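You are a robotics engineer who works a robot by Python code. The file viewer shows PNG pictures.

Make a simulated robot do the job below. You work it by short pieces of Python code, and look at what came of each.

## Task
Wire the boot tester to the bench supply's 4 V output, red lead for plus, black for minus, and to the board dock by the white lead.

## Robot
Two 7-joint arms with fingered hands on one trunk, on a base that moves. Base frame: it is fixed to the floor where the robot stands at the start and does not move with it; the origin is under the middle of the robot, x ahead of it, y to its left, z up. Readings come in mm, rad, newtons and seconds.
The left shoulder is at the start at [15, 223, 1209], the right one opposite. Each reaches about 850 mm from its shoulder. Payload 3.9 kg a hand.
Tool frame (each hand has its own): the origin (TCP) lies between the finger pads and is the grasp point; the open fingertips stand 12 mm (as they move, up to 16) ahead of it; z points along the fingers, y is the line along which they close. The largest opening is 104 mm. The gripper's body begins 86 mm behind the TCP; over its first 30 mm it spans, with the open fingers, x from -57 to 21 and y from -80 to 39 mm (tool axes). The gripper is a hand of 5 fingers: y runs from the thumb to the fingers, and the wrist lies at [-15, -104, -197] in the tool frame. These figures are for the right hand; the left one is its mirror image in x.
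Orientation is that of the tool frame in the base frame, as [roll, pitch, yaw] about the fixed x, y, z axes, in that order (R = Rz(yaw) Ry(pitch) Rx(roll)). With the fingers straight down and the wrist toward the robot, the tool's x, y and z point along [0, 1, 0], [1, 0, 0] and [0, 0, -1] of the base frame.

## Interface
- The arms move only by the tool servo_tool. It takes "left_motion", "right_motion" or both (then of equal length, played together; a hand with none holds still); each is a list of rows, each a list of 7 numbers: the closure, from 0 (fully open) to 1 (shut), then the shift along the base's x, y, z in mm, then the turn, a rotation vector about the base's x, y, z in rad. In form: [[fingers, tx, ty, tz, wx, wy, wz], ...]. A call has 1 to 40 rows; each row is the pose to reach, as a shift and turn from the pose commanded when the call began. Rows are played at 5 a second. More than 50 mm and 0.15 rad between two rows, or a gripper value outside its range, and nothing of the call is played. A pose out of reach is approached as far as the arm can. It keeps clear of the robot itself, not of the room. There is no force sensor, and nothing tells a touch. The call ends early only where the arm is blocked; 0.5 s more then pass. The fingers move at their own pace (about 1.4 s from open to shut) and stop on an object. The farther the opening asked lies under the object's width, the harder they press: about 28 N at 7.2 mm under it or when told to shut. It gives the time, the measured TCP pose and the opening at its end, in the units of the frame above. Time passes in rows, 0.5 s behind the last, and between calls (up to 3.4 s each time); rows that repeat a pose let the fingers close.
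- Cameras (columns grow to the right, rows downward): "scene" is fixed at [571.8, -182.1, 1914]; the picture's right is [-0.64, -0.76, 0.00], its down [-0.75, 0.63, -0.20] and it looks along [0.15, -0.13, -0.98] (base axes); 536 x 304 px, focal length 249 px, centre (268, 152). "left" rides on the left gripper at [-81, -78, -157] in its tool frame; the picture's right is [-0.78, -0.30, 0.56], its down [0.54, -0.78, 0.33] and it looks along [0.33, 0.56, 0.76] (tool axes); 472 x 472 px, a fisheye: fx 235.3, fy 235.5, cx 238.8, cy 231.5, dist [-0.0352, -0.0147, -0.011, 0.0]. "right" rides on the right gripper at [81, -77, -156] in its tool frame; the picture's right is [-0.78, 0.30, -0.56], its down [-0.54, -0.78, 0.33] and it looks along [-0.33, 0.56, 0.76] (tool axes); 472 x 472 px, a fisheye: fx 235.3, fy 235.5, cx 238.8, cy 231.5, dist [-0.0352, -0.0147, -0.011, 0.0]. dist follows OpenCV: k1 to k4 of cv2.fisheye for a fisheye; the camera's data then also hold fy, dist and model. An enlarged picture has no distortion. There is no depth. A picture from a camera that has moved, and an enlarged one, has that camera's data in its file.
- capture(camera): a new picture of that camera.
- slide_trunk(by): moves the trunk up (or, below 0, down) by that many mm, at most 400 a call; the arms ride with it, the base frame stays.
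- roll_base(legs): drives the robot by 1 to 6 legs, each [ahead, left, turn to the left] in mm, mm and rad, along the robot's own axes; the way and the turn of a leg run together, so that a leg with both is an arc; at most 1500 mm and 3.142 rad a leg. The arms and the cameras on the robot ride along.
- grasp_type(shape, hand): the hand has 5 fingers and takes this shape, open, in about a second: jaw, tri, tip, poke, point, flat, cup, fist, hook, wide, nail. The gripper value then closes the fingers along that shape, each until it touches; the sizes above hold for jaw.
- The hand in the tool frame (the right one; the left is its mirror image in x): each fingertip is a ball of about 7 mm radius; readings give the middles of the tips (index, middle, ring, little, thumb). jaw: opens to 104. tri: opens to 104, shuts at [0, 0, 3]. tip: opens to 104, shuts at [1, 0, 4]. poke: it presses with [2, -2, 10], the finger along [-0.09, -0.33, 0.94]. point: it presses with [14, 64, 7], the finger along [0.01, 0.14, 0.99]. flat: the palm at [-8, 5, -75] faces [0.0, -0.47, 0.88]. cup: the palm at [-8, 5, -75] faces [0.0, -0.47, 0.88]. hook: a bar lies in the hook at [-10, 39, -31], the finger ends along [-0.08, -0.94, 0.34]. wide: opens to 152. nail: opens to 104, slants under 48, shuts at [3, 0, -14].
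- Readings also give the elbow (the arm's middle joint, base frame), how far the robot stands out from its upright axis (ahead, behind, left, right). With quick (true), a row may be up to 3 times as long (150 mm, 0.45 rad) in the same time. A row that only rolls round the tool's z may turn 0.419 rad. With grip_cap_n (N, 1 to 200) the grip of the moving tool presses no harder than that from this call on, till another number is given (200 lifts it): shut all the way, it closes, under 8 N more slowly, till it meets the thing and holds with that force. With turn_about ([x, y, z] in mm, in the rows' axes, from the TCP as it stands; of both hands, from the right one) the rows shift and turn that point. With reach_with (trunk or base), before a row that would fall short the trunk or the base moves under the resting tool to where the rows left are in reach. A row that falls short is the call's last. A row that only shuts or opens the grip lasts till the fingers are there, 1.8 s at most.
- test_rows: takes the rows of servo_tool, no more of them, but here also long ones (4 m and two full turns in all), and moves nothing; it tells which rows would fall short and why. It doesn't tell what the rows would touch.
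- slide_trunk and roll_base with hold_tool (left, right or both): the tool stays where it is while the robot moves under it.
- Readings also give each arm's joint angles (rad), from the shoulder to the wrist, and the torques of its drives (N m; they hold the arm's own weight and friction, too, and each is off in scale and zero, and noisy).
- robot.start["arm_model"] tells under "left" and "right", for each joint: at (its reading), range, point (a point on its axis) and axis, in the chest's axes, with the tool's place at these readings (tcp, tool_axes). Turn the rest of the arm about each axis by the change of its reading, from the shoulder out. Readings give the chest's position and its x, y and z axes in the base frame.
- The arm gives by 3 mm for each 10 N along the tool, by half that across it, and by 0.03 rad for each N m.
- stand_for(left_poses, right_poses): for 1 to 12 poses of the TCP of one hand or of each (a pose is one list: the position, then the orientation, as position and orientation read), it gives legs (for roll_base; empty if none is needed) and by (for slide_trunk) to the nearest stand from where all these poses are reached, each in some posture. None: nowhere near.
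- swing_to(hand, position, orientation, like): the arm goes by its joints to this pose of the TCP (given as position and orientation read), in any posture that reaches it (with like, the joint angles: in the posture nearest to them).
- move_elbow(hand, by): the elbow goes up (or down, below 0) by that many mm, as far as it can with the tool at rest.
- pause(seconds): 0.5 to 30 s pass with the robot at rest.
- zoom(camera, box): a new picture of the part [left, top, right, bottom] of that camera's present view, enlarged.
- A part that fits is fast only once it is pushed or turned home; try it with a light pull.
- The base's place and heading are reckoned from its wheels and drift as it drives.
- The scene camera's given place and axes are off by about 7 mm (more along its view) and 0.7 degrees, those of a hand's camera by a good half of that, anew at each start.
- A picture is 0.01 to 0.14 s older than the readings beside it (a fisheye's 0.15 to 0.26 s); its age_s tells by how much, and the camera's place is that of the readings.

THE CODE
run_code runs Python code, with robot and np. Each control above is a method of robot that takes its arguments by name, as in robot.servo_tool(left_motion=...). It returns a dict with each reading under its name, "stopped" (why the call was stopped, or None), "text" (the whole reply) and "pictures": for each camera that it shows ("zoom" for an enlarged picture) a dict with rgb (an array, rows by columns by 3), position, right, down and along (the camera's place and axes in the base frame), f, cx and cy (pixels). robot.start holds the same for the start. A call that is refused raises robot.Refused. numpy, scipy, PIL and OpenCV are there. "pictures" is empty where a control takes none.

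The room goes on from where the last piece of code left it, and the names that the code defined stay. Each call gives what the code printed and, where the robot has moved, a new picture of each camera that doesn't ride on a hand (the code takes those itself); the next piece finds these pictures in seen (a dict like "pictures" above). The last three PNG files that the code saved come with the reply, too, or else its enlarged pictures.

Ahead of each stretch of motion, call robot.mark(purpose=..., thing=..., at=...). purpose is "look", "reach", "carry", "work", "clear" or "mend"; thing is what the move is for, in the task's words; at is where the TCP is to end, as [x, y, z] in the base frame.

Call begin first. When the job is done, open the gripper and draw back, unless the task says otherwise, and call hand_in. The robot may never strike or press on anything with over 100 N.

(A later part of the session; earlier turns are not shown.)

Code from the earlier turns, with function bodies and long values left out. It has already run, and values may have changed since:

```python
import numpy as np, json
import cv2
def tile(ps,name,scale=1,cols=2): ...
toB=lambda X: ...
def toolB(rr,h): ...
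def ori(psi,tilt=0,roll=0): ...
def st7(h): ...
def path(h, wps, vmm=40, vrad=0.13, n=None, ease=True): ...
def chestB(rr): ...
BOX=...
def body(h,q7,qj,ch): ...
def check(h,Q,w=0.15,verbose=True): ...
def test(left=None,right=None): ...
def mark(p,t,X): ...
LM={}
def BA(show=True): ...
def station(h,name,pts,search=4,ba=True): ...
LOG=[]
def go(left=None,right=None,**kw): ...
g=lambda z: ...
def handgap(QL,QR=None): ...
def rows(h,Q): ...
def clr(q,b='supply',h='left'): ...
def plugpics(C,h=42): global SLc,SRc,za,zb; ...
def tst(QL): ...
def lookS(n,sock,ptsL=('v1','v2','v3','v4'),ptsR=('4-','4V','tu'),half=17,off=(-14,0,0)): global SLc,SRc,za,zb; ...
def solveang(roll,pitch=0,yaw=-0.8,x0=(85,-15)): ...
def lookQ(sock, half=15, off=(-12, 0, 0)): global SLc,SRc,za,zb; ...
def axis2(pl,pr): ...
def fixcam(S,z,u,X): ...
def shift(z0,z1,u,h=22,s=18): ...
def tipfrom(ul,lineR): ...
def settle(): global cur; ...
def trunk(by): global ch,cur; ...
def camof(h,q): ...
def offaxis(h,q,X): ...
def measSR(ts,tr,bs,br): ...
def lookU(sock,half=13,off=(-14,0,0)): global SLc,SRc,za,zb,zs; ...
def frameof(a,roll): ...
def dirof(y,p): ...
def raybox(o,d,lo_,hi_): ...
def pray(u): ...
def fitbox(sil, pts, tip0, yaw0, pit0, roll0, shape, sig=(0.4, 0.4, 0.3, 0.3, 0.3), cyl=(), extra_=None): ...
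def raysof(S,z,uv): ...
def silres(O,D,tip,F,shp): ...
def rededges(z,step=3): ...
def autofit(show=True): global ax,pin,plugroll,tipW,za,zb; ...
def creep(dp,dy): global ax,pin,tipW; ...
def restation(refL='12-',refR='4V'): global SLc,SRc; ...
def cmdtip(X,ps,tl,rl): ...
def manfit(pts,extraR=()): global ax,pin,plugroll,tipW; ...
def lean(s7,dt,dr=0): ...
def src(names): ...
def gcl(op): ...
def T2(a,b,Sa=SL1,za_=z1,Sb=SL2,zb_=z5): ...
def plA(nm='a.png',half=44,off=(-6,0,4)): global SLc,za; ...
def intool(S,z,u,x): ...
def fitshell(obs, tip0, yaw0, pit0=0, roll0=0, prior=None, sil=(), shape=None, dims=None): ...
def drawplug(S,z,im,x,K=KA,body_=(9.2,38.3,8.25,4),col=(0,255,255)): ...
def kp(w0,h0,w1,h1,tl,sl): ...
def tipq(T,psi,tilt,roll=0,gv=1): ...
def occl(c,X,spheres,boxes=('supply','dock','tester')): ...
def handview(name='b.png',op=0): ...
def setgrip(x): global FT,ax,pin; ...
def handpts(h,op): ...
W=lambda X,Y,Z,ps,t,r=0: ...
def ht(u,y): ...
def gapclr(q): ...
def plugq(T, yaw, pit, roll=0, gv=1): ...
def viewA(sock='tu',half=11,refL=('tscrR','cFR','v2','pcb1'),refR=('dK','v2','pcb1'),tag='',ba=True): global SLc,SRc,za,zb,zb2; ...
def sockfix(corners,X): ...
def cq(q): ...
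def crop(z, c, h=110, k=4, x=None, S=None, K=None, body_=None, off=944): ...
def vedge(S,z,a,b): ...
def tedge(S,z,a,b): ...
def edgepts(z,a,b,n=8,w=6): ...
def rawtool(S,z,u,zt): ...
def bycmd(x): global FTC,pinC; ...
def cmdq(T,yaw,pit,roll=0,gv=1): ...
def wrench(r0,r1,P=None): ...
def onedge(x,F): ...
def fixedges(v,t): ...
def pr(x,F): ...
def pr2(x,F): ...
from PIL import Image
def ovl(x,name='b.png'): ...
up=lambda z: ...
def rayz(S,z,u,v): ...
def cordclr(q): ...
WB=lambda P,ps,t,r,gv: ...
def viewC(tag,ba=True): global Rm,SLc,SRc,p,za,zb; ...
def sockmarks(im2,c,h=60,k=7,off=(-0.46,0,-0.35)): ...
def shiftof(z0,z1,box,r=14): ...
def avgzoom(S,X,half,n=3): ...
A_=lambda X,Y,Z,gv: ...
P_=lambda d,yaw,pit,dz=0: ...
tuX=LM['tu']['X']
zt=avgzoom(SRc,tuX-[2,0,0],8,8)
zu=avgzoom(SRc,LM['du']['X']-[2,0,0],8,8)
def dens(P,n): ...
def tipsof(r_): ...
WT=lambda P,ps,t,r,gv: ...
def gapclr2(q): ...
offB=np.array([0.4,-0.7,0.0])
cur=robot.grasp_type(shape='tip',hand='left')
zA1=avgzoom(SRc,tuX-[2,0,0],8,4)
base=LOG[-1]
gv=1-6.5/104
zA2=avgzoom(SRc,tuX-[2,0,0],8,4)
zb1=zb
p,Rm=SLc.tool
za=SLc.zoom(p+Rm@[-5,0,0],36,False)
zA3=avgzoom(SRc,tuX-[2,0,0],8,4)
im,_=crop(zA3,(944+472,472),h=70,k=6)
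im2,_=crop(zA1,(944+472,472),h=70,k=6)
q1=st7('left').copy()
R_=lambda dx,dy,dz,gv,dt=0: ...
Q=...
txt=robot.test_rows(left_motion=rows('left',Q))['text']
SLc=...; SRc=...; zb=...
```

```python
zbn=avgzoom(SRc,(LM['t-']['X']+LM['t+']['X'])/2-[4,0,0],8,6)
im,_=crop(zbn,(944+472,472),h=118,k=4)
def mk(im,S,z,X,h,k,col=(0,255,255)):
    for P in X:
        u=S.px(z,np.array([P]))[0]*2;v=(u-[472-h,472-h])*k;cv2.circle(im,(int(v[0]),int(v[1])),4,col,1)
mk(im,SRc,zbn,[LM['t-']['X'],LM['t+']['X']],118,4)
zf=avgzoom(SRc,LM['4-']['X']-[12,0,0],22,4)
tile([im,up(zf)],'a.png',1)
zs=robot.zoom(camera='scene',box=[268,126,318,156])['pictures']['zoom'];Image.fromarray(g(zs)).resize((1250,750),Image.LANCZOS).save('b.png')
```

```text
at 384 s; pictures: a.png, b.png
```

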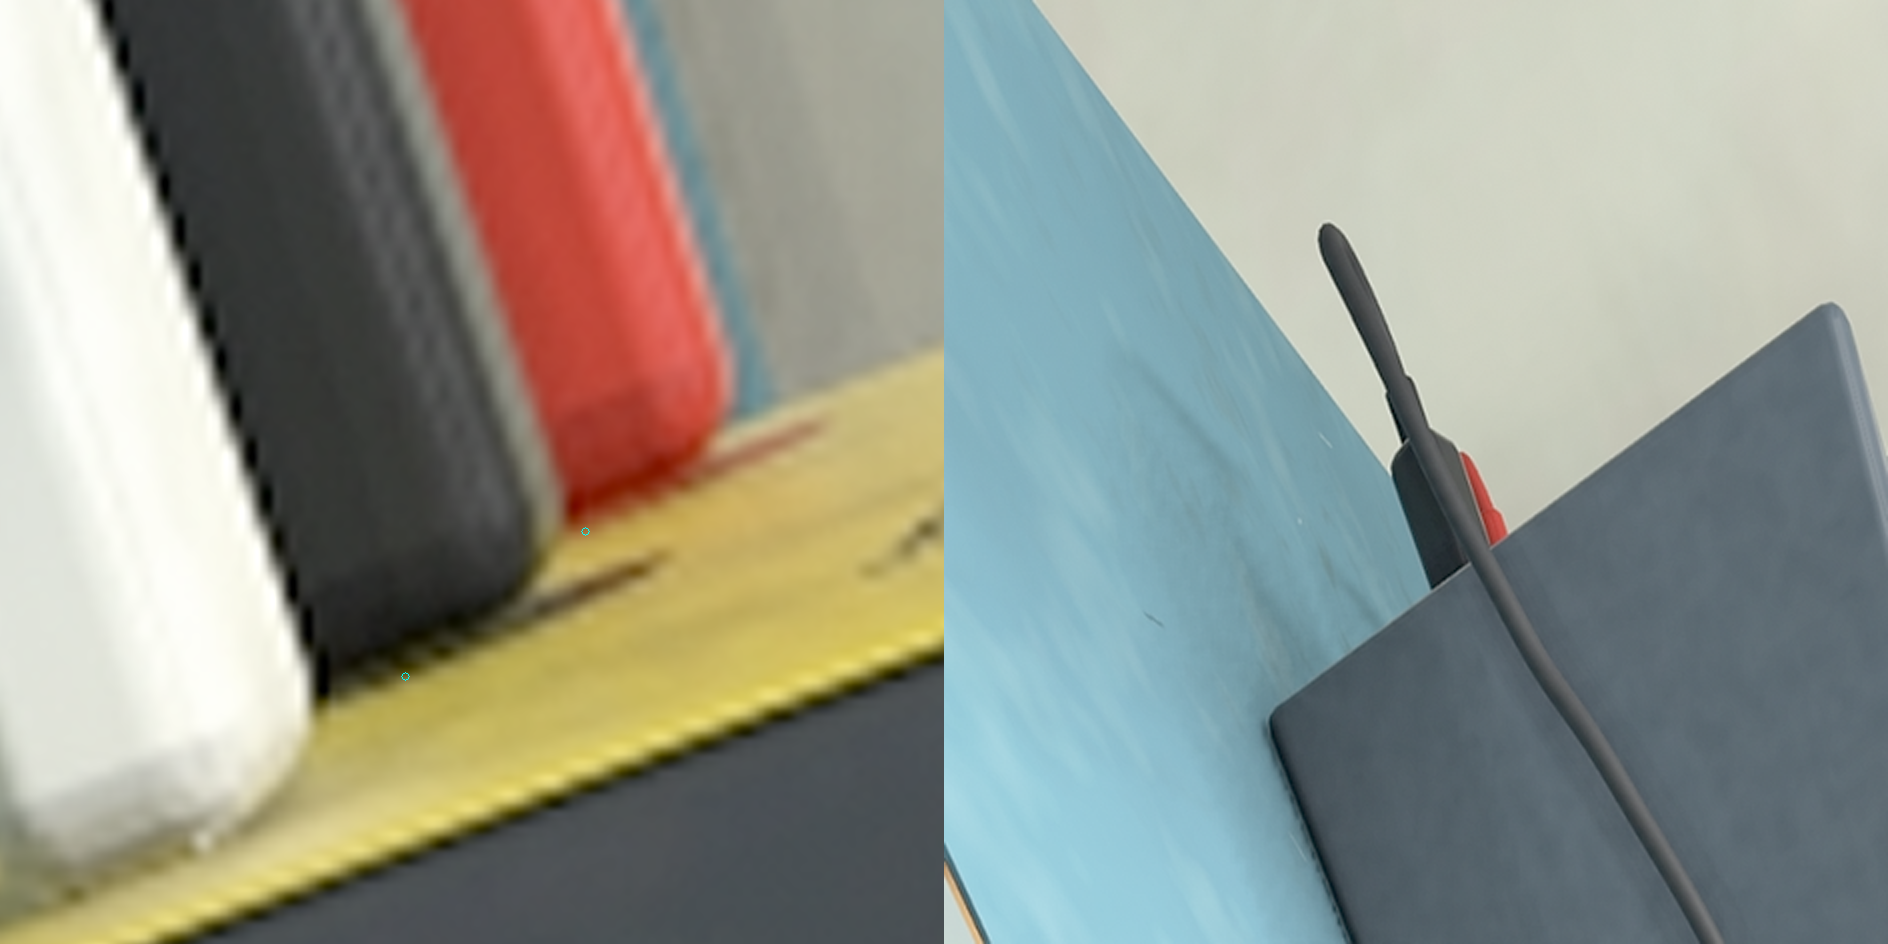

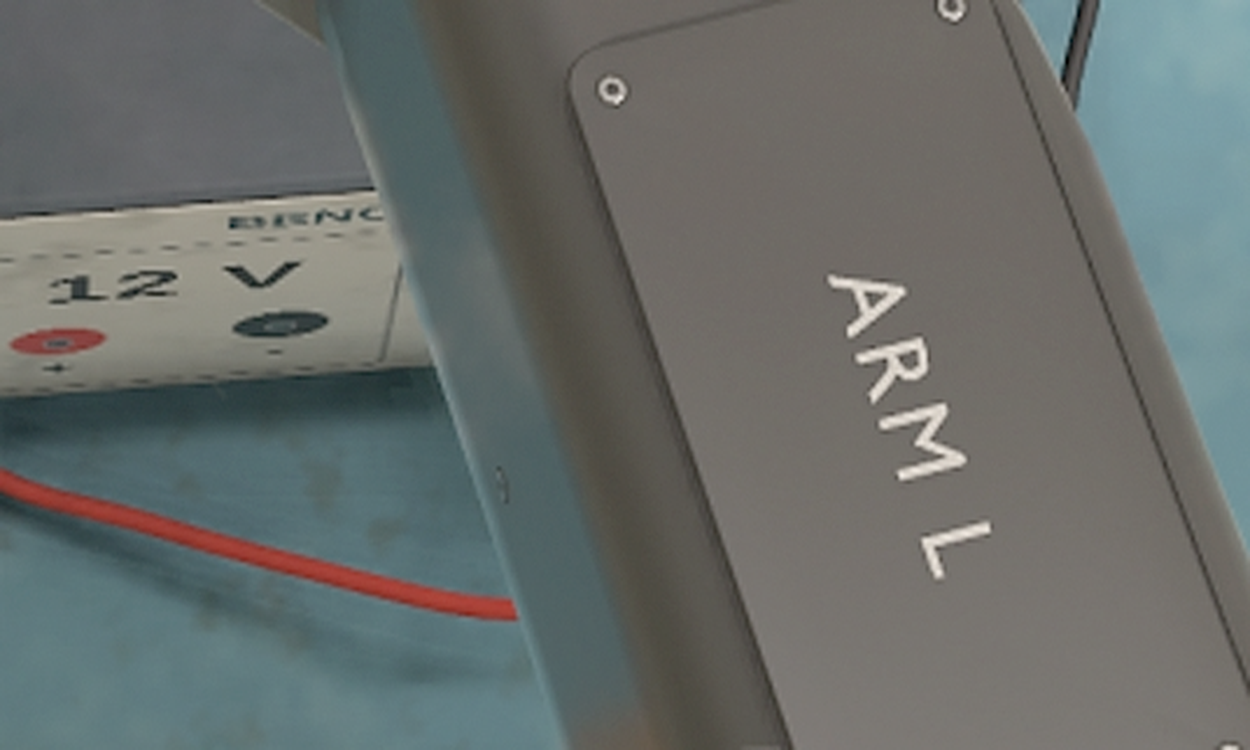

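```python
def rect(S,z,C,x0=-42,x1=5,hz=11,res=20):
    xs=np.arange(x0,x1,1/res);zs_=np.arange(hz,-hz,-1/res);XX,ZZ=np.meshgrid(xs,zs_)
    P=C+np.c_[XX.ravel(),-0.014*XX.ravel(),ZZ.ravel()];u=S.px(z,P)-0.5
    return cv2.remap(np.asarray(z['rgb'],np.float32),u[:,0].reshape(XX.shape).astype(np.float32),u[:,1].reshape(XX.shape).astype(np.float32),cv2.INTER_CUBIC)
zall=avgzoom(SRc,LM['t-']['X']-[14,0,0],39,10);print(zall['f'])
ims=[]
for k in ('t+','t-','tu'):
    im=np.clip(255*(np.clip(rect(SRc,zall,LM[k]['X']),0,255)/255)**0.55,0,255).astype(np.uint8)
    for xx in range(-40,5,5):cv2.line(im,((xx+42)*20,0),((xx+42)*20,12),(0,255,255),1)
    ims.append(im)
im=np.clip(255*(np.clip(rect(SRc,zall,LM['du']['X']),0,255)/255)**1.5,0,255).astype(np.uint8);ims.append(im)
tile(ims,'a.png',1,2)
for a,b in ((None,0),(None,1),(None,2),(None,3),(10,11),(10,12),(10,13),(10,14),(37,38),(37,39),(37,40),(51,52),(51,53),(51,54)):
    if a is None:a=4 if False else 3
    print(a,b,wrench(LOG[a],LOG[b],np.array([-6,0,3.]))[0],toolB(LOG[b],'left')[0].round(1))
```

```text
1113.0
3 0 [-6.9 -1.4 -1.3] [ 309.1 -364.4  848.4]
3 1 [-13.4  -1.7  -1.2] [ 312.1 -365.2  846.3]
3 2 [-16.4  -1.7  -2.5] [ 312.4 -365.3  846.4]
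3 3 [0. 0. 0.] [ 310.4 -366.2  846.6]
10 11 [-1.5  0.9  0.3] [ 301.5 -322.7  849.2]
10 12 [-13.    0.4  -2.9] [ 311.5 -322.9  849.6]
10 13 [-16.7  -1.9  -1.5] [ 312.9 -323.6  848.1]
10 14 [-1.2  0.1 -0.8] [ 310.5 -323.3  848.3]
37 38 [-18.8   2.6  -2.5] [  61.7 -440.9  844.8]
37 39 [-23.3   4.4  -2.7] [  62.6 -441.9  845.5]
37 40 [ 1.3  1.9 -1.4] [  62.3 -442.4  846.2]
51 52 [ 1.  -2.8 -4.8] [  68.7 -401.7  847.2]
51 53 [-5.7 -1.9 -3.9] [  76.1 -403.   848.9]
51 54 [ 6.4 -2.4 -1.7] [  74.7 -402.1  847.4]
at 384 s; pictures: a.png
```

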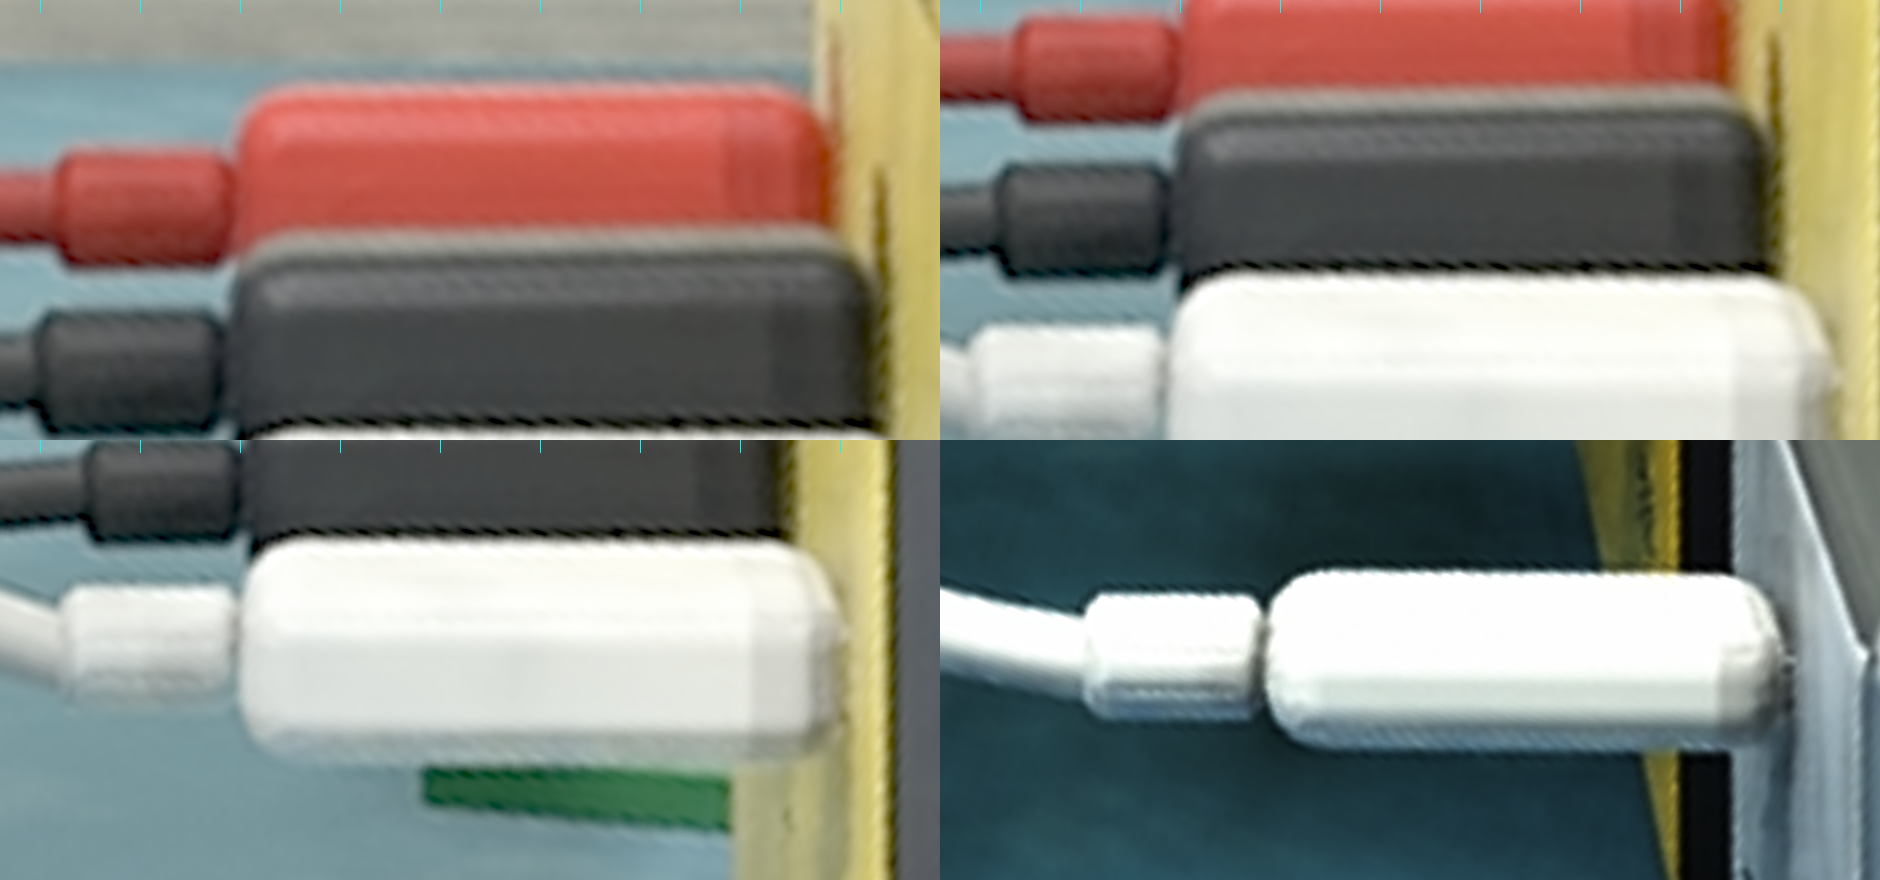

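```python
sc=toB(np.array([571.8,-182.1,1914.]));print(sc)
ch=chestB(cur)
for tl_ in ([200,-380,1050,70,5,0,0],[170,-330,1050,55,0,0,0],[150,-290,1050,45,0,0,0],[130,-260,1040,35,0,0,0]):
    QL=path('left',[[275,-412,1000,86,13,0,0.25],tl_],vmm=42,vrad=0.13)
    qj=check('left',QL);Pp,rad,nm=body('left',QL[-1],qj,ch)
    print(tl_,len(QL),[round(occl(sc,LM[k]['X']-[15,0,0],[(Pp,rad)],()),0) for k in('4+','4-','t+','tu','du')],min(float(cordclr(q).split()[0]) for q in QL))
for tr in ([202,-640,945,110,-30,-15,0],[180,-660,950,100,-20,-10,0],[150,-680,950,90,-10,-10,0]):
    QR=path('right',[[370,-700,905,110,-30,-15,0],tr],vmm=42);check('right',QR)
    print(tr,len(QR),camof('right',np.array(tr)).round(),offaxis('right',np.array(tr),LM['4+']['X']-[10,0,0]))
```

```text
[-174.49 -277.33 1914.  ]
left 6 rows ikerr 0.0 q [ 1.89  0.59 -2.02  1.94  1.34 -1.76  2.36] elbow [  28. -228. 1345.] {'supply': (46, 'itip', 0), 'back': (43, 'cam', 0)}
[200, -380, 1050, 70, 5, 0, 0] 6 [np.float64(9.0), np.float64(20.0), np.float64(-23.0), np.float64(-42.0), np.float64(-28.0)] 59.0
left 8 rows ikerr 0.0 q [ 1.79  0.95 -1.9   2.21  1.03 -1.7   2.09] elbow [ -51. -149. 1304.] {'supply': (46, 'itip', 0), 'back': (44, 'cam', 0)}
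[170, -330, 1050, 55, 0, 0, 0] 8 [np.float64(28.0), np.float64(36.0), np.float64(-7.0), np.float64(-9.0), np.float64(-13.0)] 58.0
left 10 rows ikerr 0.0 q [ 1.69  1.2  -1.77  2.3   0.91 -1.61  1.78] elbow [-120. -116. 1277.] {'supply': (45, 'itip', 0), 'back': (43, 'cam', 0)}
[150, -290, 1050, 45, 0, 0, 0] 10 [np.float64(21.0), np.float64(34.0), np.float64(10.0), np.float64(8.0), np.float64(8.0)] 58.0
left 11 rows ikerr 0.0 q [ 1.55  1.4  -1.66  2.34  0.84 -1.42  1.5 ] elbow [-185. -102. 1262.] {'supply': (45, 'itip', 0), 'back': (44, 'cam', 0), 'lwall': (48, 'elbow', 10)}
[130, -260, 1040, 35, 0, 0, 0] 11 [np.float64(19.0), np.float64(40.0), np.float64(40.0), np.float64(11.0), np.float64(43.0)] 58.0
right 8 rows ikerr 0.0 q [ 0.45  0.65 -0.72  1.96 -1.81  0.91  1.93] elbow [  -13. -1040.  1030.] {'table': (51, 'ttip', 0)}
[202, -640, 945, 110, -30, -15, 0] 8 [  92. -794. 1018.] (np.float64(24.0), array([-0.22, -0.39]))
right 9 rows ikerr 0.0 q [ 0.47  0.67 -0.72  2.08 -1.99  1.06  2.31] elbow [  -10. -1046.  1036.] {'table': (50, 'ttip', 0)}
[180, -660, 950, 100, -20, -10, 0] 9 [  64. -787. 1057.] (np.float64(24.0), array([-0.17, -0.4 ]))
right 9 rows ikerr 0.0 q [ 0.37  0.68 -0.61  2.17 -2.02  1.16  2.54] elbow [  -33. -1052.  1026.] {'table': (52, 'ttip', 0)}
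[150, -680, 950, 90, -10, -10, 0] 9 [  37. -789. 1079.] (np.float64(23.0), array([-0.16, -0.38]))
at 384 s; pictures: none, as the robot has not moved
```

```python
QL=path('left',[[275,-412,1000,86,13,0,0.25],[170,-330,1050,55,0,0,0]],vmm=42,vrad=0.13,n=9)
QR=path('right',[[370,-700,905,110,-30,-15,0],[202,-640,945,110,-30,-15,0]],vmm=42,n=9)
QL=np.r_[QL,QL[-1:]];QR=np.r_[QR,QR[-1:]];handgap(QL,QR)
txt=robot.test_rows(left_motion=rows('left',QL),right_motion=rows('right',QR))['text'];print(txt[:200])
if txt.startswith('every row'):
    mark('clear','hands clear of the wired tester',QL[-1]);rr=go(left=QL,right=QR)
    SRf=station('right','Rf',['4-','4+','v2','4V'],4,False)
    zf=avgzoom(SRf,(LM['4-']['X']+LM['4+']['X'])/2-[14,0,0],30,8);print(zf['f'])
    r=robot.capture(camera='right')['pictures']['right'];tile([up(r),up(zf)],'a.png',1)
    z=robot.zoom(camera='scene',box=[232,52,352,162])['pictures']['zoom'];Image.fromarray(g(z)).resize((1080,990),Image.LANCZOS).save('b.png')
    ims=[]
    for k in ('4+','4-'):
        im=np.clip(255*(np.clip(rect(SRf,zf,LM[k]['X']),0,255)/255)**0.6,0,255).astype(np.uint8)
        for xx in range(-40,5,5):cv2.line(im,((xx+42)*20,0),((xx+42)*20,12),(0,255,255),1)
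        ims.append(im)
    tile(ims,'c.png',1,1)
```

```text
handgap (202, 'ttip', 'itip', 1)
every row is in reach
left fingertips at the last pose, as now bent (base frame): [[846.0, -415.0, 1048.0], [807.0, -419.0, 1100.0], [798.0, -404.0, 1107.0], [793.0, -395.0, 1114.0], [779.0, -437.0, 1
left at [ 165.17 -331.07 1052.1 ] ang [54.9  -0.11  0.15] err [-4.83 -1.07  2.1 ] open 98.9 q [ 1.94  0.93 -2.05  2.23  1.08 -1.63  2.14] elb [ -52. -155. 1330.]
right at [ 201.48 -641.29  943.1 ] ang [110.16 -30.11 -14.96] err [-0.52 -1.29 -1.9 ] open 103.9 q [ 0.28  0.41 -0.41  1.96 -1.94  1.2   1.83] elb [ -52. -980.  977.]
t 387.3 stopped None chest [-233.1  -654.79 1263.7 ] tipsL [[-0.4, 58.0, 2.0], [0.0, -60.9, 0.9]]
tau [14.96, -1.19, 5.71, -2.06, -0.57, -0.58, -0.12]
Rf matched ['v1', 'tB', 'cFL']
1424.6
at 387 s; pictures: scene, a.png, b.png, c.png
```

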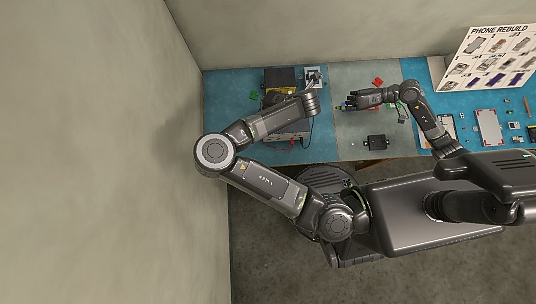

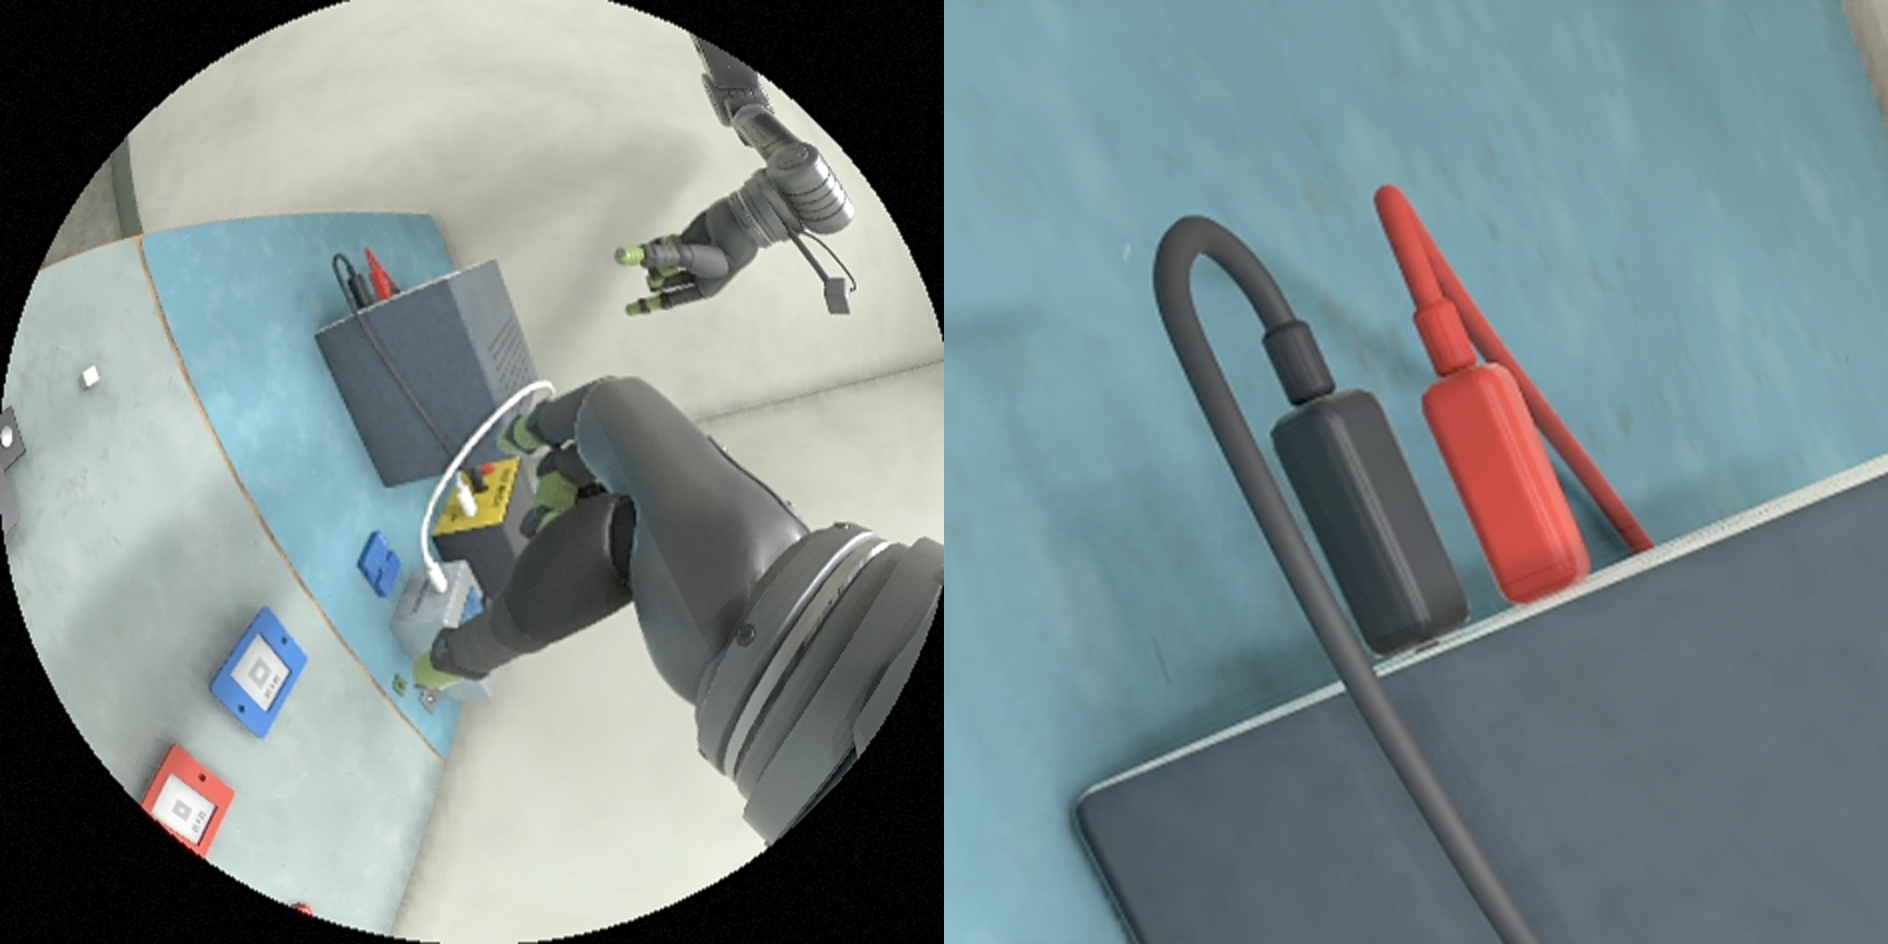

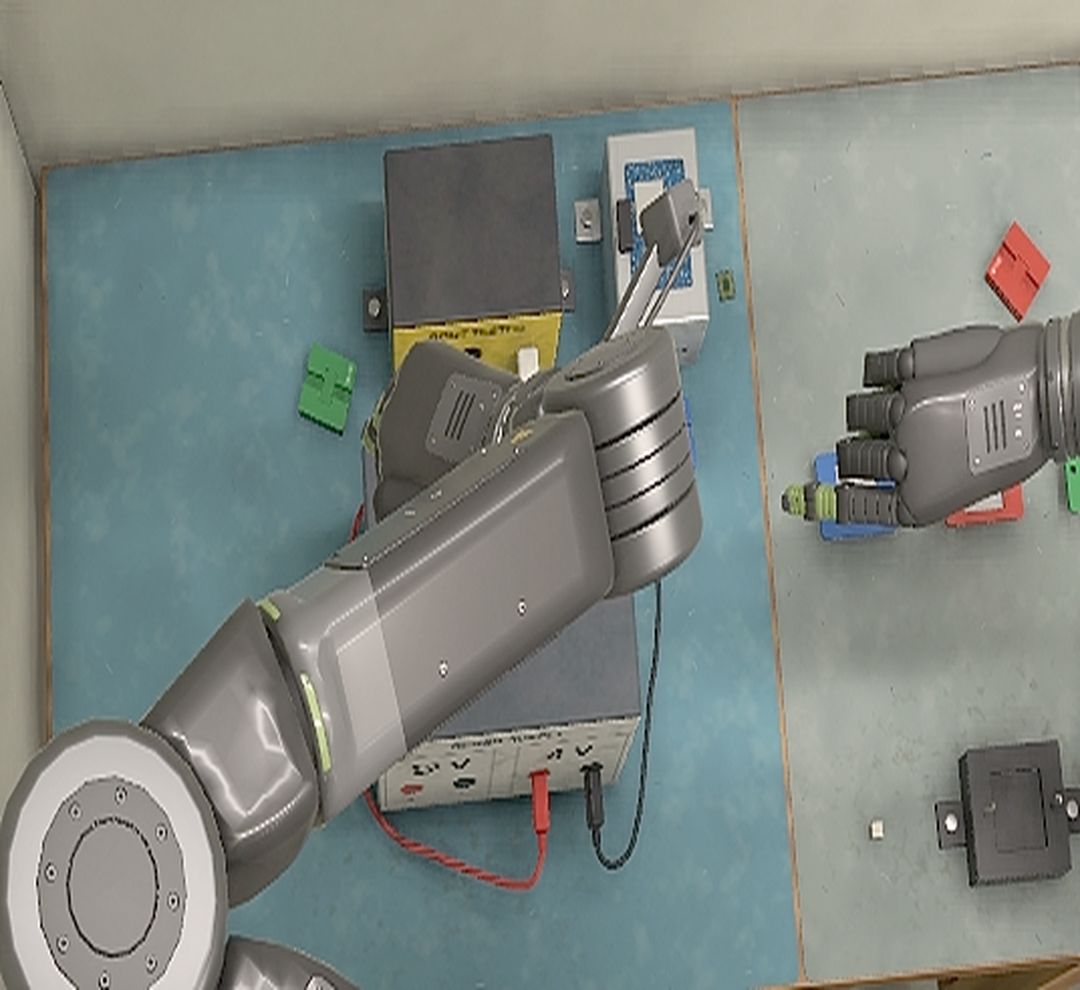

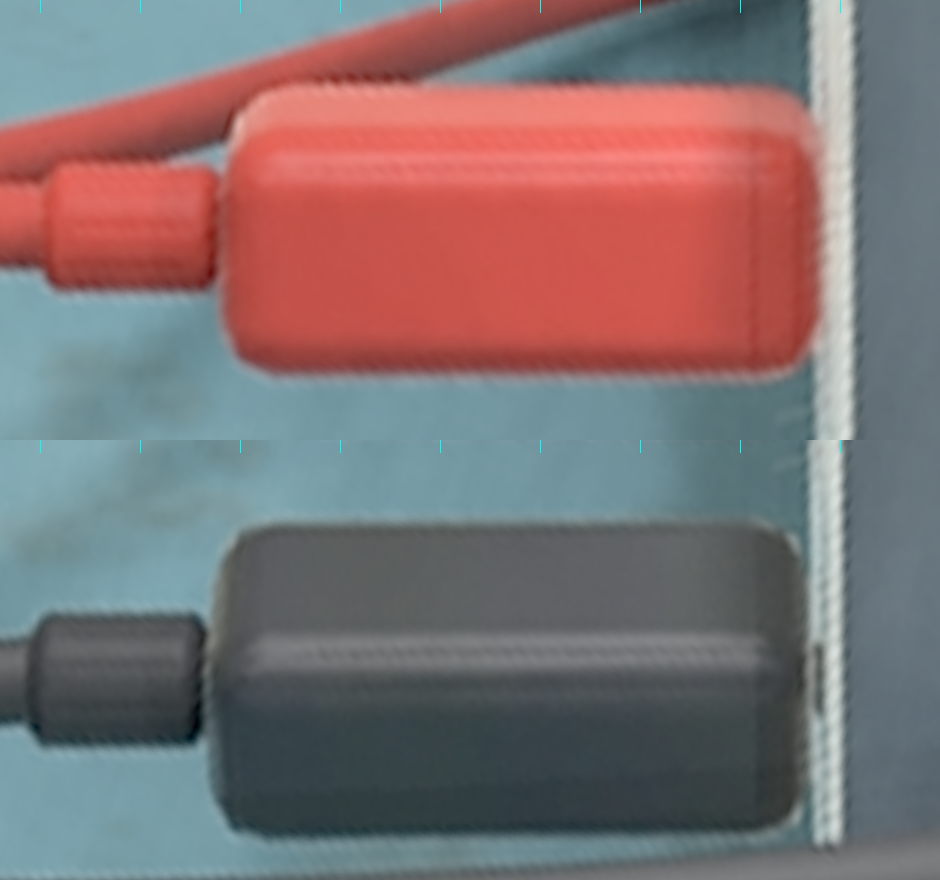

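```python
zf2=avgzoom(SRf,(LM['4-']['X']+LM['4+']['X'])/2-[12,0,0],20,10);print(zf2['f'])
ims=[]
for k in ('4+','4-'):
    im=np.clip(255*(np.clip(rect(SRf,zf2,LM[k]['X'],-10,5,9,50),0,255)/255)**0.7,0,255).astype(np.uint8)
    for xx in range(-10,5,1):cv2.line(im,((xx+10)*50,0),((xx+10)*50,12),(0,255,255),1)
    ims.append(im)
tile(ims,'c.png',1,2)
for k in ('4+','4-'):
    R0=rect(SRf,zf2,LM[k]['X'],-36,5,9,20).mean(2);xs=np.arange(-36,5,0.05)
    for nm_,sl in (('mid',slice(160,200)),('up',slice(90,125)),('dn',slice(235,270))):
        pr=R0[sl].mean(0);print(k,nm_,np.round(pr[(xs>-3.01)&(xs<1.5)][::4]).astype(int).tolist())
print(LM['4+']['X'],LM['4-']['X'],LM['12+']['X'],SRf.n)
zs=robot.zoom(camera='scene',box=[280,130,310,152])['pictures']['zoom'];Image.fromarray(g(zs)).resize((1050,770),Image.LANCZOS).save('b.png')
```

```text
1760.8
4+ mid [71, 69, 69, 70, 69, 62, 59, 62, 67, 79, 95, 118, 152, 177, 182, 187, 199, 182, 122, 69, 60, 68, 69]
4+ up [87, 86, 87, 88, 88, 87, 92, 100, 106, 113, 121, 138, 165, 184, 183, 184, 194, 176, 118, 68, 58, 65, 66]
4+ dn [71, 70, 69, 70, 68, 62, 58, 60, 65, 76, 99, 127, 153, 172, 179, 189, 201, 181, 120, 70, 62, 69, 71]
4- mid [32, 31, 30, 30, 32, 31, 49, 86, 96, 68, 55, 96, 150, 184, 187, 141, 78, 58, 64, 67, 68, 68, 69]
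4- up [35, 34, 35, 41, 52, 56, 63, 97, 142, 160, 138, 128, 160, 192, 195, 146, 79, 58, 65, 67, 68, 70, 72]
4- dn [27, 27, 27, 32, 42, 49, 53, 79, 121, 143, 130, 120, 148, 186, 194, 144, 76, 56, 65, 67, 67, 67, 67]
[ 100.93 -401.49  841.06] [ 100.37 -443.24  841.06] [ 102.12 -300.29  841.24] [0. 0. 0. 0. 0. 0.]
at 387 s; pictures: c.png, b.png
```

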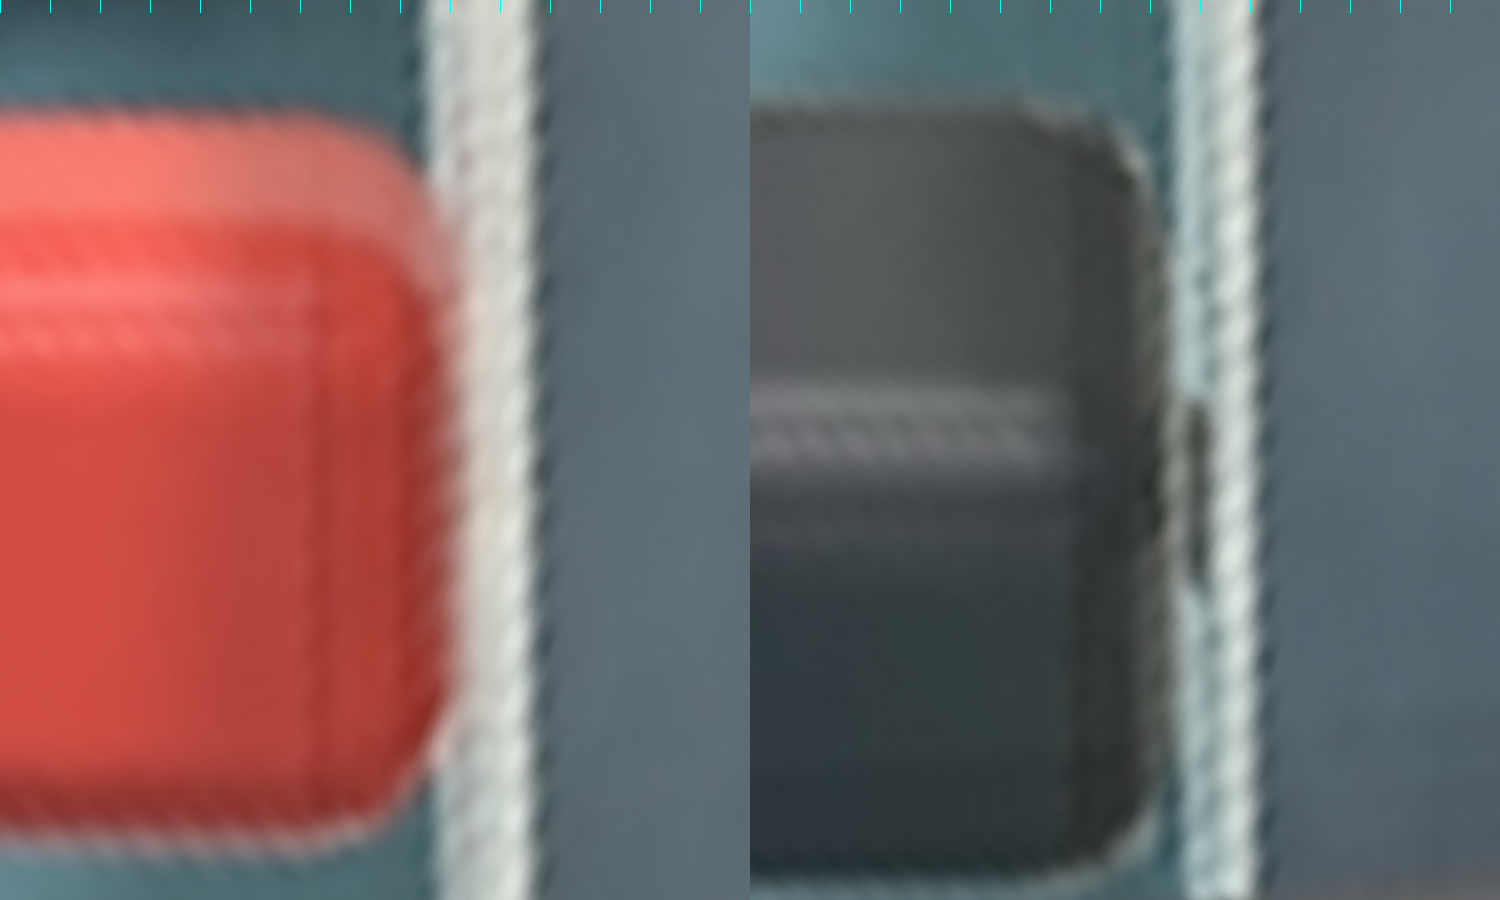

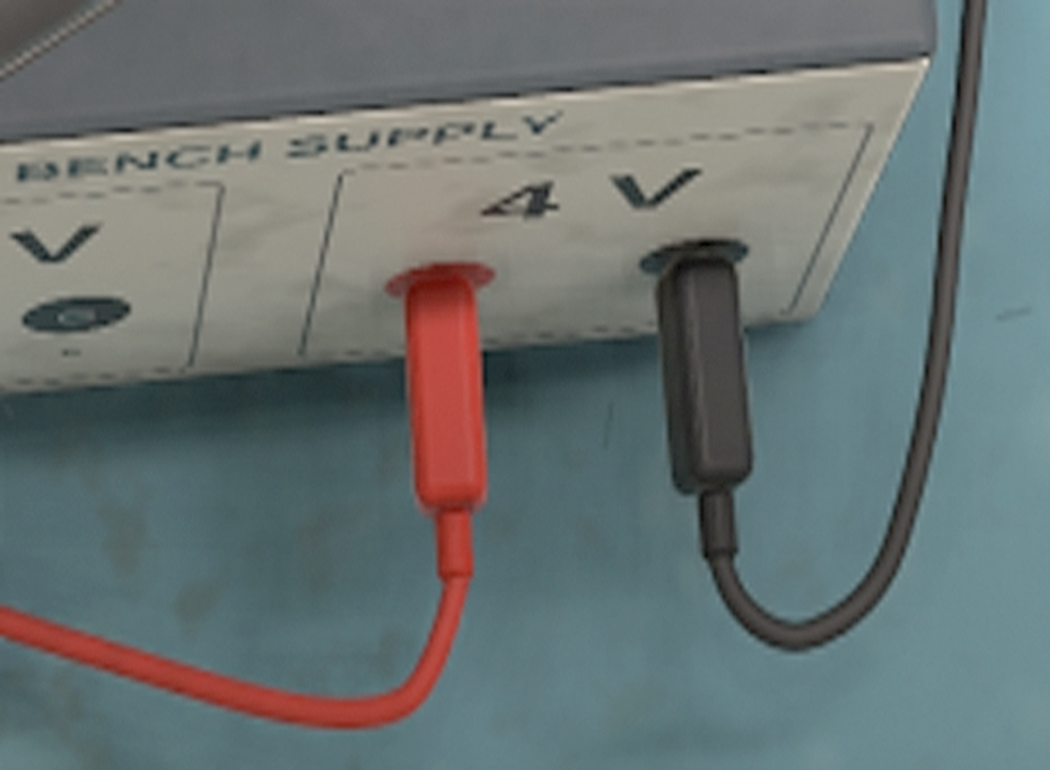

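```python
b4=LM['4-']['X'];PB=np.array([78.5,b4[1]+0.25,b4[2]])
qB=WT(PB-offB,89.5,-15,-6,0.77)
Q=path('left',[[105,-378,1015,70,-7,-2,0.3],[62,-432,925,87,-14,-5,0.7],np.r_[qB[:3]+[-4,0.5,25],qB[3:]],qB],vmm=40,vrad=0.13);Q=np.r_[Q,Q[-1:],Q[-1:]]
BOX['redS']=((60,-408,835),(101,-395,847))
for q in Q:print(q.round(1),clr(q),clr(q,'redS'),cordclr(q))
check('left',Q);handgap(Q);test(Q)
```

```text
[ 156.9 -338.5 1046.2   57.6   -1.3   -0.3    0. ] 111 itip   191 ttip    137 iDIP
[ 133.4 -354.6 1035.9   62.7   -3.7   -1.     0.1] 101 ttip   179 ttip    135 iDIP
[ 109.6 -373.6 1019.4   68.6   -6.4   -1.8    0.3]  84 ttip   162 ttip    136 iDIP
[  91.9 -391.4  999.6   74.3   -8.8   -2.7    0.4]  66 ttip   143 ttip    134 iDIP
[  76.8 -408.   976.1   79.7  -11.    -3.5    0.5]  46 itip   122 ttip    135 iDIP
[  65.1 -423.8  947.    84.6  -13.1   -4.4    0.6]  32 itip    92 itip    138 iDIP
[  62.9 -435.1  913.6   87.8  -14.3   -5.3    0.7]  29 itip    58 itip    137 tIP
[  70.7 -441.7  879.5   89.4  -15.    -5.9    0.8]  22 itip    27 itip    131 tIP
[  75.1 -442.8  855.    89.5  -15.    -6.     0.8]  17 itip    10 itip    125 tbase
[  76.8 -442.9  844.4   89.5  -15.    -6.     0.8]  16 itip     8 itip    121 cam
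[  76.8 -442.9  844.4   89.5  -15.    -6.     0.8]  16 itip     8 itip    121 cam
[  76.8 -442.9  844.4   89.5  -15.    -6.     0.8]  16 itip     8 itip    121 cam
left 12 rows ikerr 169.8 q [ 0.84  0.48 -1.71  2.06  0.46 -1.98  2.97] elbow [ -17. -269. 1062.] {'table': (34, 'ttip', 11), 'supply': (16, 'itip', 9), 'redS': (9, 'itip', 11)}
handgap (58, 'cam', 'iPIP', 9)
left hand would fall short: row 5, 6, 7, 8, 9, 10, 11, 12 (row 5: joint 6, 7 at its end (1 is at the shoulder); short by 22.0 mm and 0.07 rad; another posture of the arm reaches the last pose; with reach_with the robot looks for a place from which the rows are in reach)
left fingertips at the last pose, as now bent (base frame): [[706.0, -415.0, 851.0], [650.0, -455.0, 890.0], [633.0, -448.0, 892.0], [621.0, -442.0, 896.0], [635.0, -509.0, 839.0]]
at 387 s; pictures: scene
```

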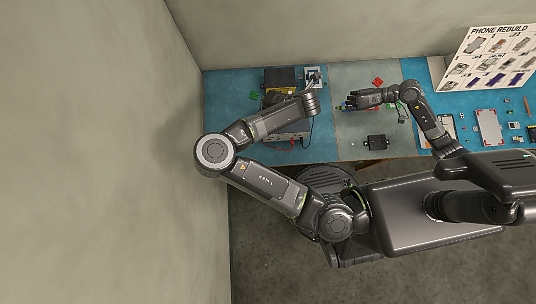

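```python
def tryp(h,Q):
    t=robot.test_rows(**{h+'_motion':rows(h,Q)})['text'].split('\n')[0];return t[:110]
for ps,t,r in ((85,0,-6),(85,-5,-15),(80,0,-10),(88,4,-10),(85,-5,5)):
    qB=WT(PB-offB,ps,t,r,0.77)
    Q=path('left',[[105,-378,1015,66,t/2,r/2,0.3],[64,-432,925,ps-3,t,r,0.7],np.r_[qB[:3]+[-4,0.5,25],qB[3:]],qB],vmm=40,vrad=0.13)
    print('L',ps,t,r,clr(qB),tryp('left',Q))
btR=np.array([0.4,0.25,3.65])
WR=lambda P,ps,t,r,gv:np.r_[np.array(P,float)-ori(ps,t,r)@btR,ps,t,r,gv]
for ps,t,r in ((90,-35,-6),(90,-42,-6),(92,-35,-12),(90,-30,-8)):
    qB=WR(PB,ps,t,r,0.77)
    Q=path('right',[[115,-590,940,102,-33,-12,0.25],[62,-490,905,93,t,r,0.65],np.r_[qB[:3]+[-8,-2,25],qB[3:]],qB],vmm=40,vrad=0.13)
    print('R',ps,t,r,clr(qB,'supply','right'),clr(qB,'redS','right'),tryp('right',Q));check('right',Q);handgap([st7('left')]*len(Q),Q)
```

```text
L 85 0 -6   1 iMCP   left hand would fall short: row 6, 7, 8, 9, 10 (row 6: joint 6, 7 at its end (1 is at the shoulder); short by 
L 85 -5 -15   9 iMCP   left hand would fall short: row 5, 6, 7, 8, 9, 10 (row 5: joint 6, 7 at its end (1 is at the shoulder); short 
L 80 0 -10   1 iMCP   left hand would fall short: row 6, 7, 8, 9, 10 (row 6: joint 6, 7 at its end (1 is at the shoulder); short by 
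L 88 4 -10  -2 iMCP   left hand would fall short: row 6, 7, 8, 9, 10 (row 6: joint 6, 7 at its end (1 is at the shoulder); short by 
L 85 -5 5   7 iMCP   left hand would fall short: row 7 (row 7: joint 6, 7 at its end (1 is at the shoulder); short by 21.0 mm and 0
R 90 -35 -6   2 lPIP     5 iDIP   right hand would fall short: row 5, 6, 7, 8, 9, 10 (row 5: joint 5 at its end (1 is at the shoulder); short by
right 10 rows ikerr 188.2 q [ 0.11 -0.01 -1.07  1.86 -2.83  1.    2.65] elbow [-126. -846.  940.] {'table': (34, 'ttip', 9), 'supply': (2, 'lPIP', 9), 'redS': (5, 'iDIP', 9)}
handgap (111, 'ttip', 'lMCP', 7)
R 90 -42 -6  10 lPIP     3 iDIP   right hand would fall short: row 5, 6, 7, 8, 9, 10 (row 5: joint 5 at its end (1 is at the shoulder); short by
right 10 rows ikerr 136.0 q [-0.54 -0.37 -0.52  1.81 -2.83  0.69  1.45] elbow [-323. -760.  997.] {'table': (34, 'ttip', 9), 'supply': (10, 'lPIP', 9), 'redS': (4, 'iDIP', 9)}
handgap (117, 'ttip', 'lPIP', 7)
R 92 -35 -12   2 lPIP     9 iDIP   right hand would fall short: row 6, 7, 8, 9, 10 (row 6: joint 5 at its end (1 is at the shoulder); short by 31
right 10 rows ikerr 100.8 q [-0.38 -0.37 -0.56  1.81 -2.83  0.81  1.65] elbow [-279. -754.  978.] {'table': (32, 'ttip', 9), 'supply': (3, 'lPIP', 9), 'redS': (9, 'iDIP', 9)}
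handgap (116, 'ttip', 'lPIP', 7)
R 90 -30 -8  -3 lPIP     7 iDIP   right hand would fall short: row 6, 7, 8, 9, 10 (row 6: joint 5 at its end (1 is at the shoulder); short by 28
right 10 rows ikerr 138.9 q [ 0.07 -0.03 -0.98  1.83 -2.83  0.97  2.56] elbow [-137. -839.  939.] {'table': (33, 'ttip', 9), 'supply': (-4, 'lPIP', 9), 'redS': (8, 'iDIP', 9)}
handgap (108, 'ttip', 'lMCP', 7)
at 387 s; pictures: scene
```

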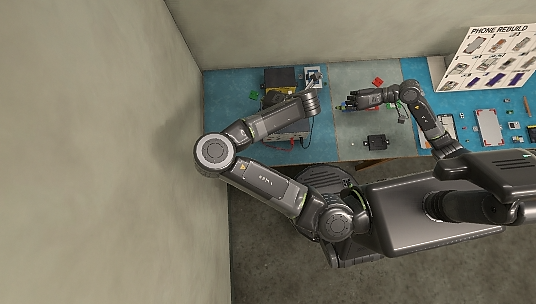

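```python
for i in (28,37,38):print(i,LOG[i]['left_joint angles'],chestB(LOG[i])[0].round(),chestB(LOG[i])[1].round(2).tolist())
print(cur['left_joint angles'],chestB(cur)[0].round(),chestB(cur)[1].round(2).tolist())
print([j['range'] for j in robot.start['arm_model']['left']['joints']] if 'joints' in robot.start['arm_model']['left'] else robot.start['arm_model']['left'].keys())
for d in ((0,0,0),(60,0,0),(100,0,0),(140,0,0),(0,-80,0),(0,80,0),(80,-60,0),(0,0,-80),(0,0,80)):
  for ps,t,r in ((89,-12,-3),(89,-12,6)):
    d_=np.array(d,float);qB=WT(PB-offB+d_,ps,t,r,0.77)
    Q=path('left',[np.r_[np.array([64,-425,935])+d_,ps-6,t*0.8,r,0.7],np.r_[qB[:3]+[-4,0.5,25],qB[3:]],qB,qB+[10,0,0,0,0,0,0]],vmm=40,vrad=0.13)
    print(d,(ps,t,r),tryp('left',Q)[:90],check('left',Q,verbose=False))
```

```text
28 [1.714, 0.429, -2.258, 1.894, -1.979, 1.587, -0.173] [-375. -713. 1194.] [[0.99, -0.12, 0.03], [0.12, 0.99, 0.0], [-0.03, 0.0, 1.0]]
37 [1.658, 0.494, -2.302, 2.032, -2.309, 1.602, 0.232] [-374. -714. 1195.] [[0.99, -0.12, 0.03], [0.12, 0.99, 0.0], [-0.03, -0.0, 1.0]]
38 [1.658, 0.487, -2.293, 2.002, -2.292, 1.59, 0.202] [-378. -712. 1195.] [[0.99, -0.12, 0.02], [0.12, 0.99, 0.0], [-0.02, -0.0, 1.0]]
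[1.939, 0.929, -2.053, 2.227, 1.079, -1.632, 2.138] [-233. -655. 1264.] [[0.99, -0.12, 0.0], [0.12, 0.99, 0.0], [-0.0, -0.0, 1.0]]
dict_keys(['at', 'range', 'point', 'axis', 'slides', 'tcp', 'tool_axes'])
(0, 0, 0) (89, -12, -3) left hand would fall short: row 5, 6, 7, 8, 9, 10 (row 5: joint 6, 7 at its end (1 is at t [ 0.91  0.5  -1.71  2.04  0.57 -1.98  2.97]
(0, 0, 0) (89, -12, 6) left hand would fall short: row 6, 7, 8, 9 (row 6: joint 6, 7 at its end (1 is at the shou [ 0.79  0.61 -1.53  2.1   0.5  -1.98  2.93]
(60, 0, 0) (89, -12, -3) left hand would fall short: row 7, 8, 9 (row 7: joint 6, 7 at its end (1 is at the shoulde [ 1.02  0.46 -1.72  1.85  0.64 -1.98  2.96]
(60, 0, 0) (89, -12, 6) every row is in reach [ 0.8   0.55 -1.41  1.92  0.49 -1.98  2.76]
(100, 0, 0) (89, -12, -3) every row is in reach [ 0.99  0.42 -1.61  1.72  0.57 -1.98  2.81]
(100, 0, 0) (89, -12, 6) every row is in reach [ 0.91  0.51 -1.46  1.79  0.56 -1.9   2.74]
(140, 0, 0) (89, -12, -3) every row is in reach [ 1.03  0.37 -1.6   1.57  0.58 -1.92  2.72]
(140, 0, 0) (89, -12, 6) every row is in reach [ 0.98  0.46 -1.48  1.64  0.6  -1.82  2.68]
(0, -80, 0) (89, -12, -3) left hand would fall short: row 5, 6, 7, 8, 9, 10, 11 (row 5: joint 6, 7 at its end (1 is  [ 0.88  0.25 -1.7   1.91  0.61 -1.98  2.97]
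(0, -80, 0) (89, -12, 6) left hand would fall short: row 6, 7, 8, 9, 10, 11 (row 6: joint 6, 7 at its end (1 is at  [ 0.81  0.36 -1.58  1.99  0.55 -1.98  2.97]
(0, 80, 0) (89, -12, -3) left hand would fall short: row 7, 8 (row 7: joint 6, 7 at its end (1 is at the shoulder); [ 0.8   0.76 -1.57  2.11  0.41 -1.98  2.84]
(0, 80, 0) (89, -12, 6) every row is in reach [ 0.61  0.84 -1.29  2.15  0.39 -1.91  2.69]
(80, -60, 0) (89, -12, -3) left hand would fall short: row 7, 8, 9, 10, 11 (row 7: joint 6, 7 at its end (1 is at the [ 1.06  0.26 -1.74  1.69  0.72 -1.98  2.97]
(80, -60, 0) (89, -12, 6) every row is in reach [ 0.89  0.36 -1.5   1.78  0.56 -1.98  2.85]
(0, 0, -80) (89, -12, -3) left hand would fall short: row 6, 7, 8, 9 (row 6: joint 6, 7 at its end (1 is at the shou [ 0.42  0.45 -1.3   1.8   0.01 -1.98  2.64]
(0, 0, -80) (89, -12, 6) every row is in reach [ 0.25  0.47 -1.05  1.88 -0.04 -1.91  2.48]
(0, 0, 80) (89, -12, -3) left hand would fall short: row 6, 7, 8, 9, 10 (row 6: joint 4, 6, 7 at its end (1 is at t [ 1.18  0.5  -1.77  2.23  0.88 -1.98  2.97]
(0, 0, 80) (89, -12, 6) left hand would fall short: row 6, 7, 8, 9, 10 (row 6: joint 4, 6, 7 at its end (1 is at t [ 1.08  0.62 -1.62  2.28  0.82 -1.98  2.97]
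at 387 s; pictures: scene
```

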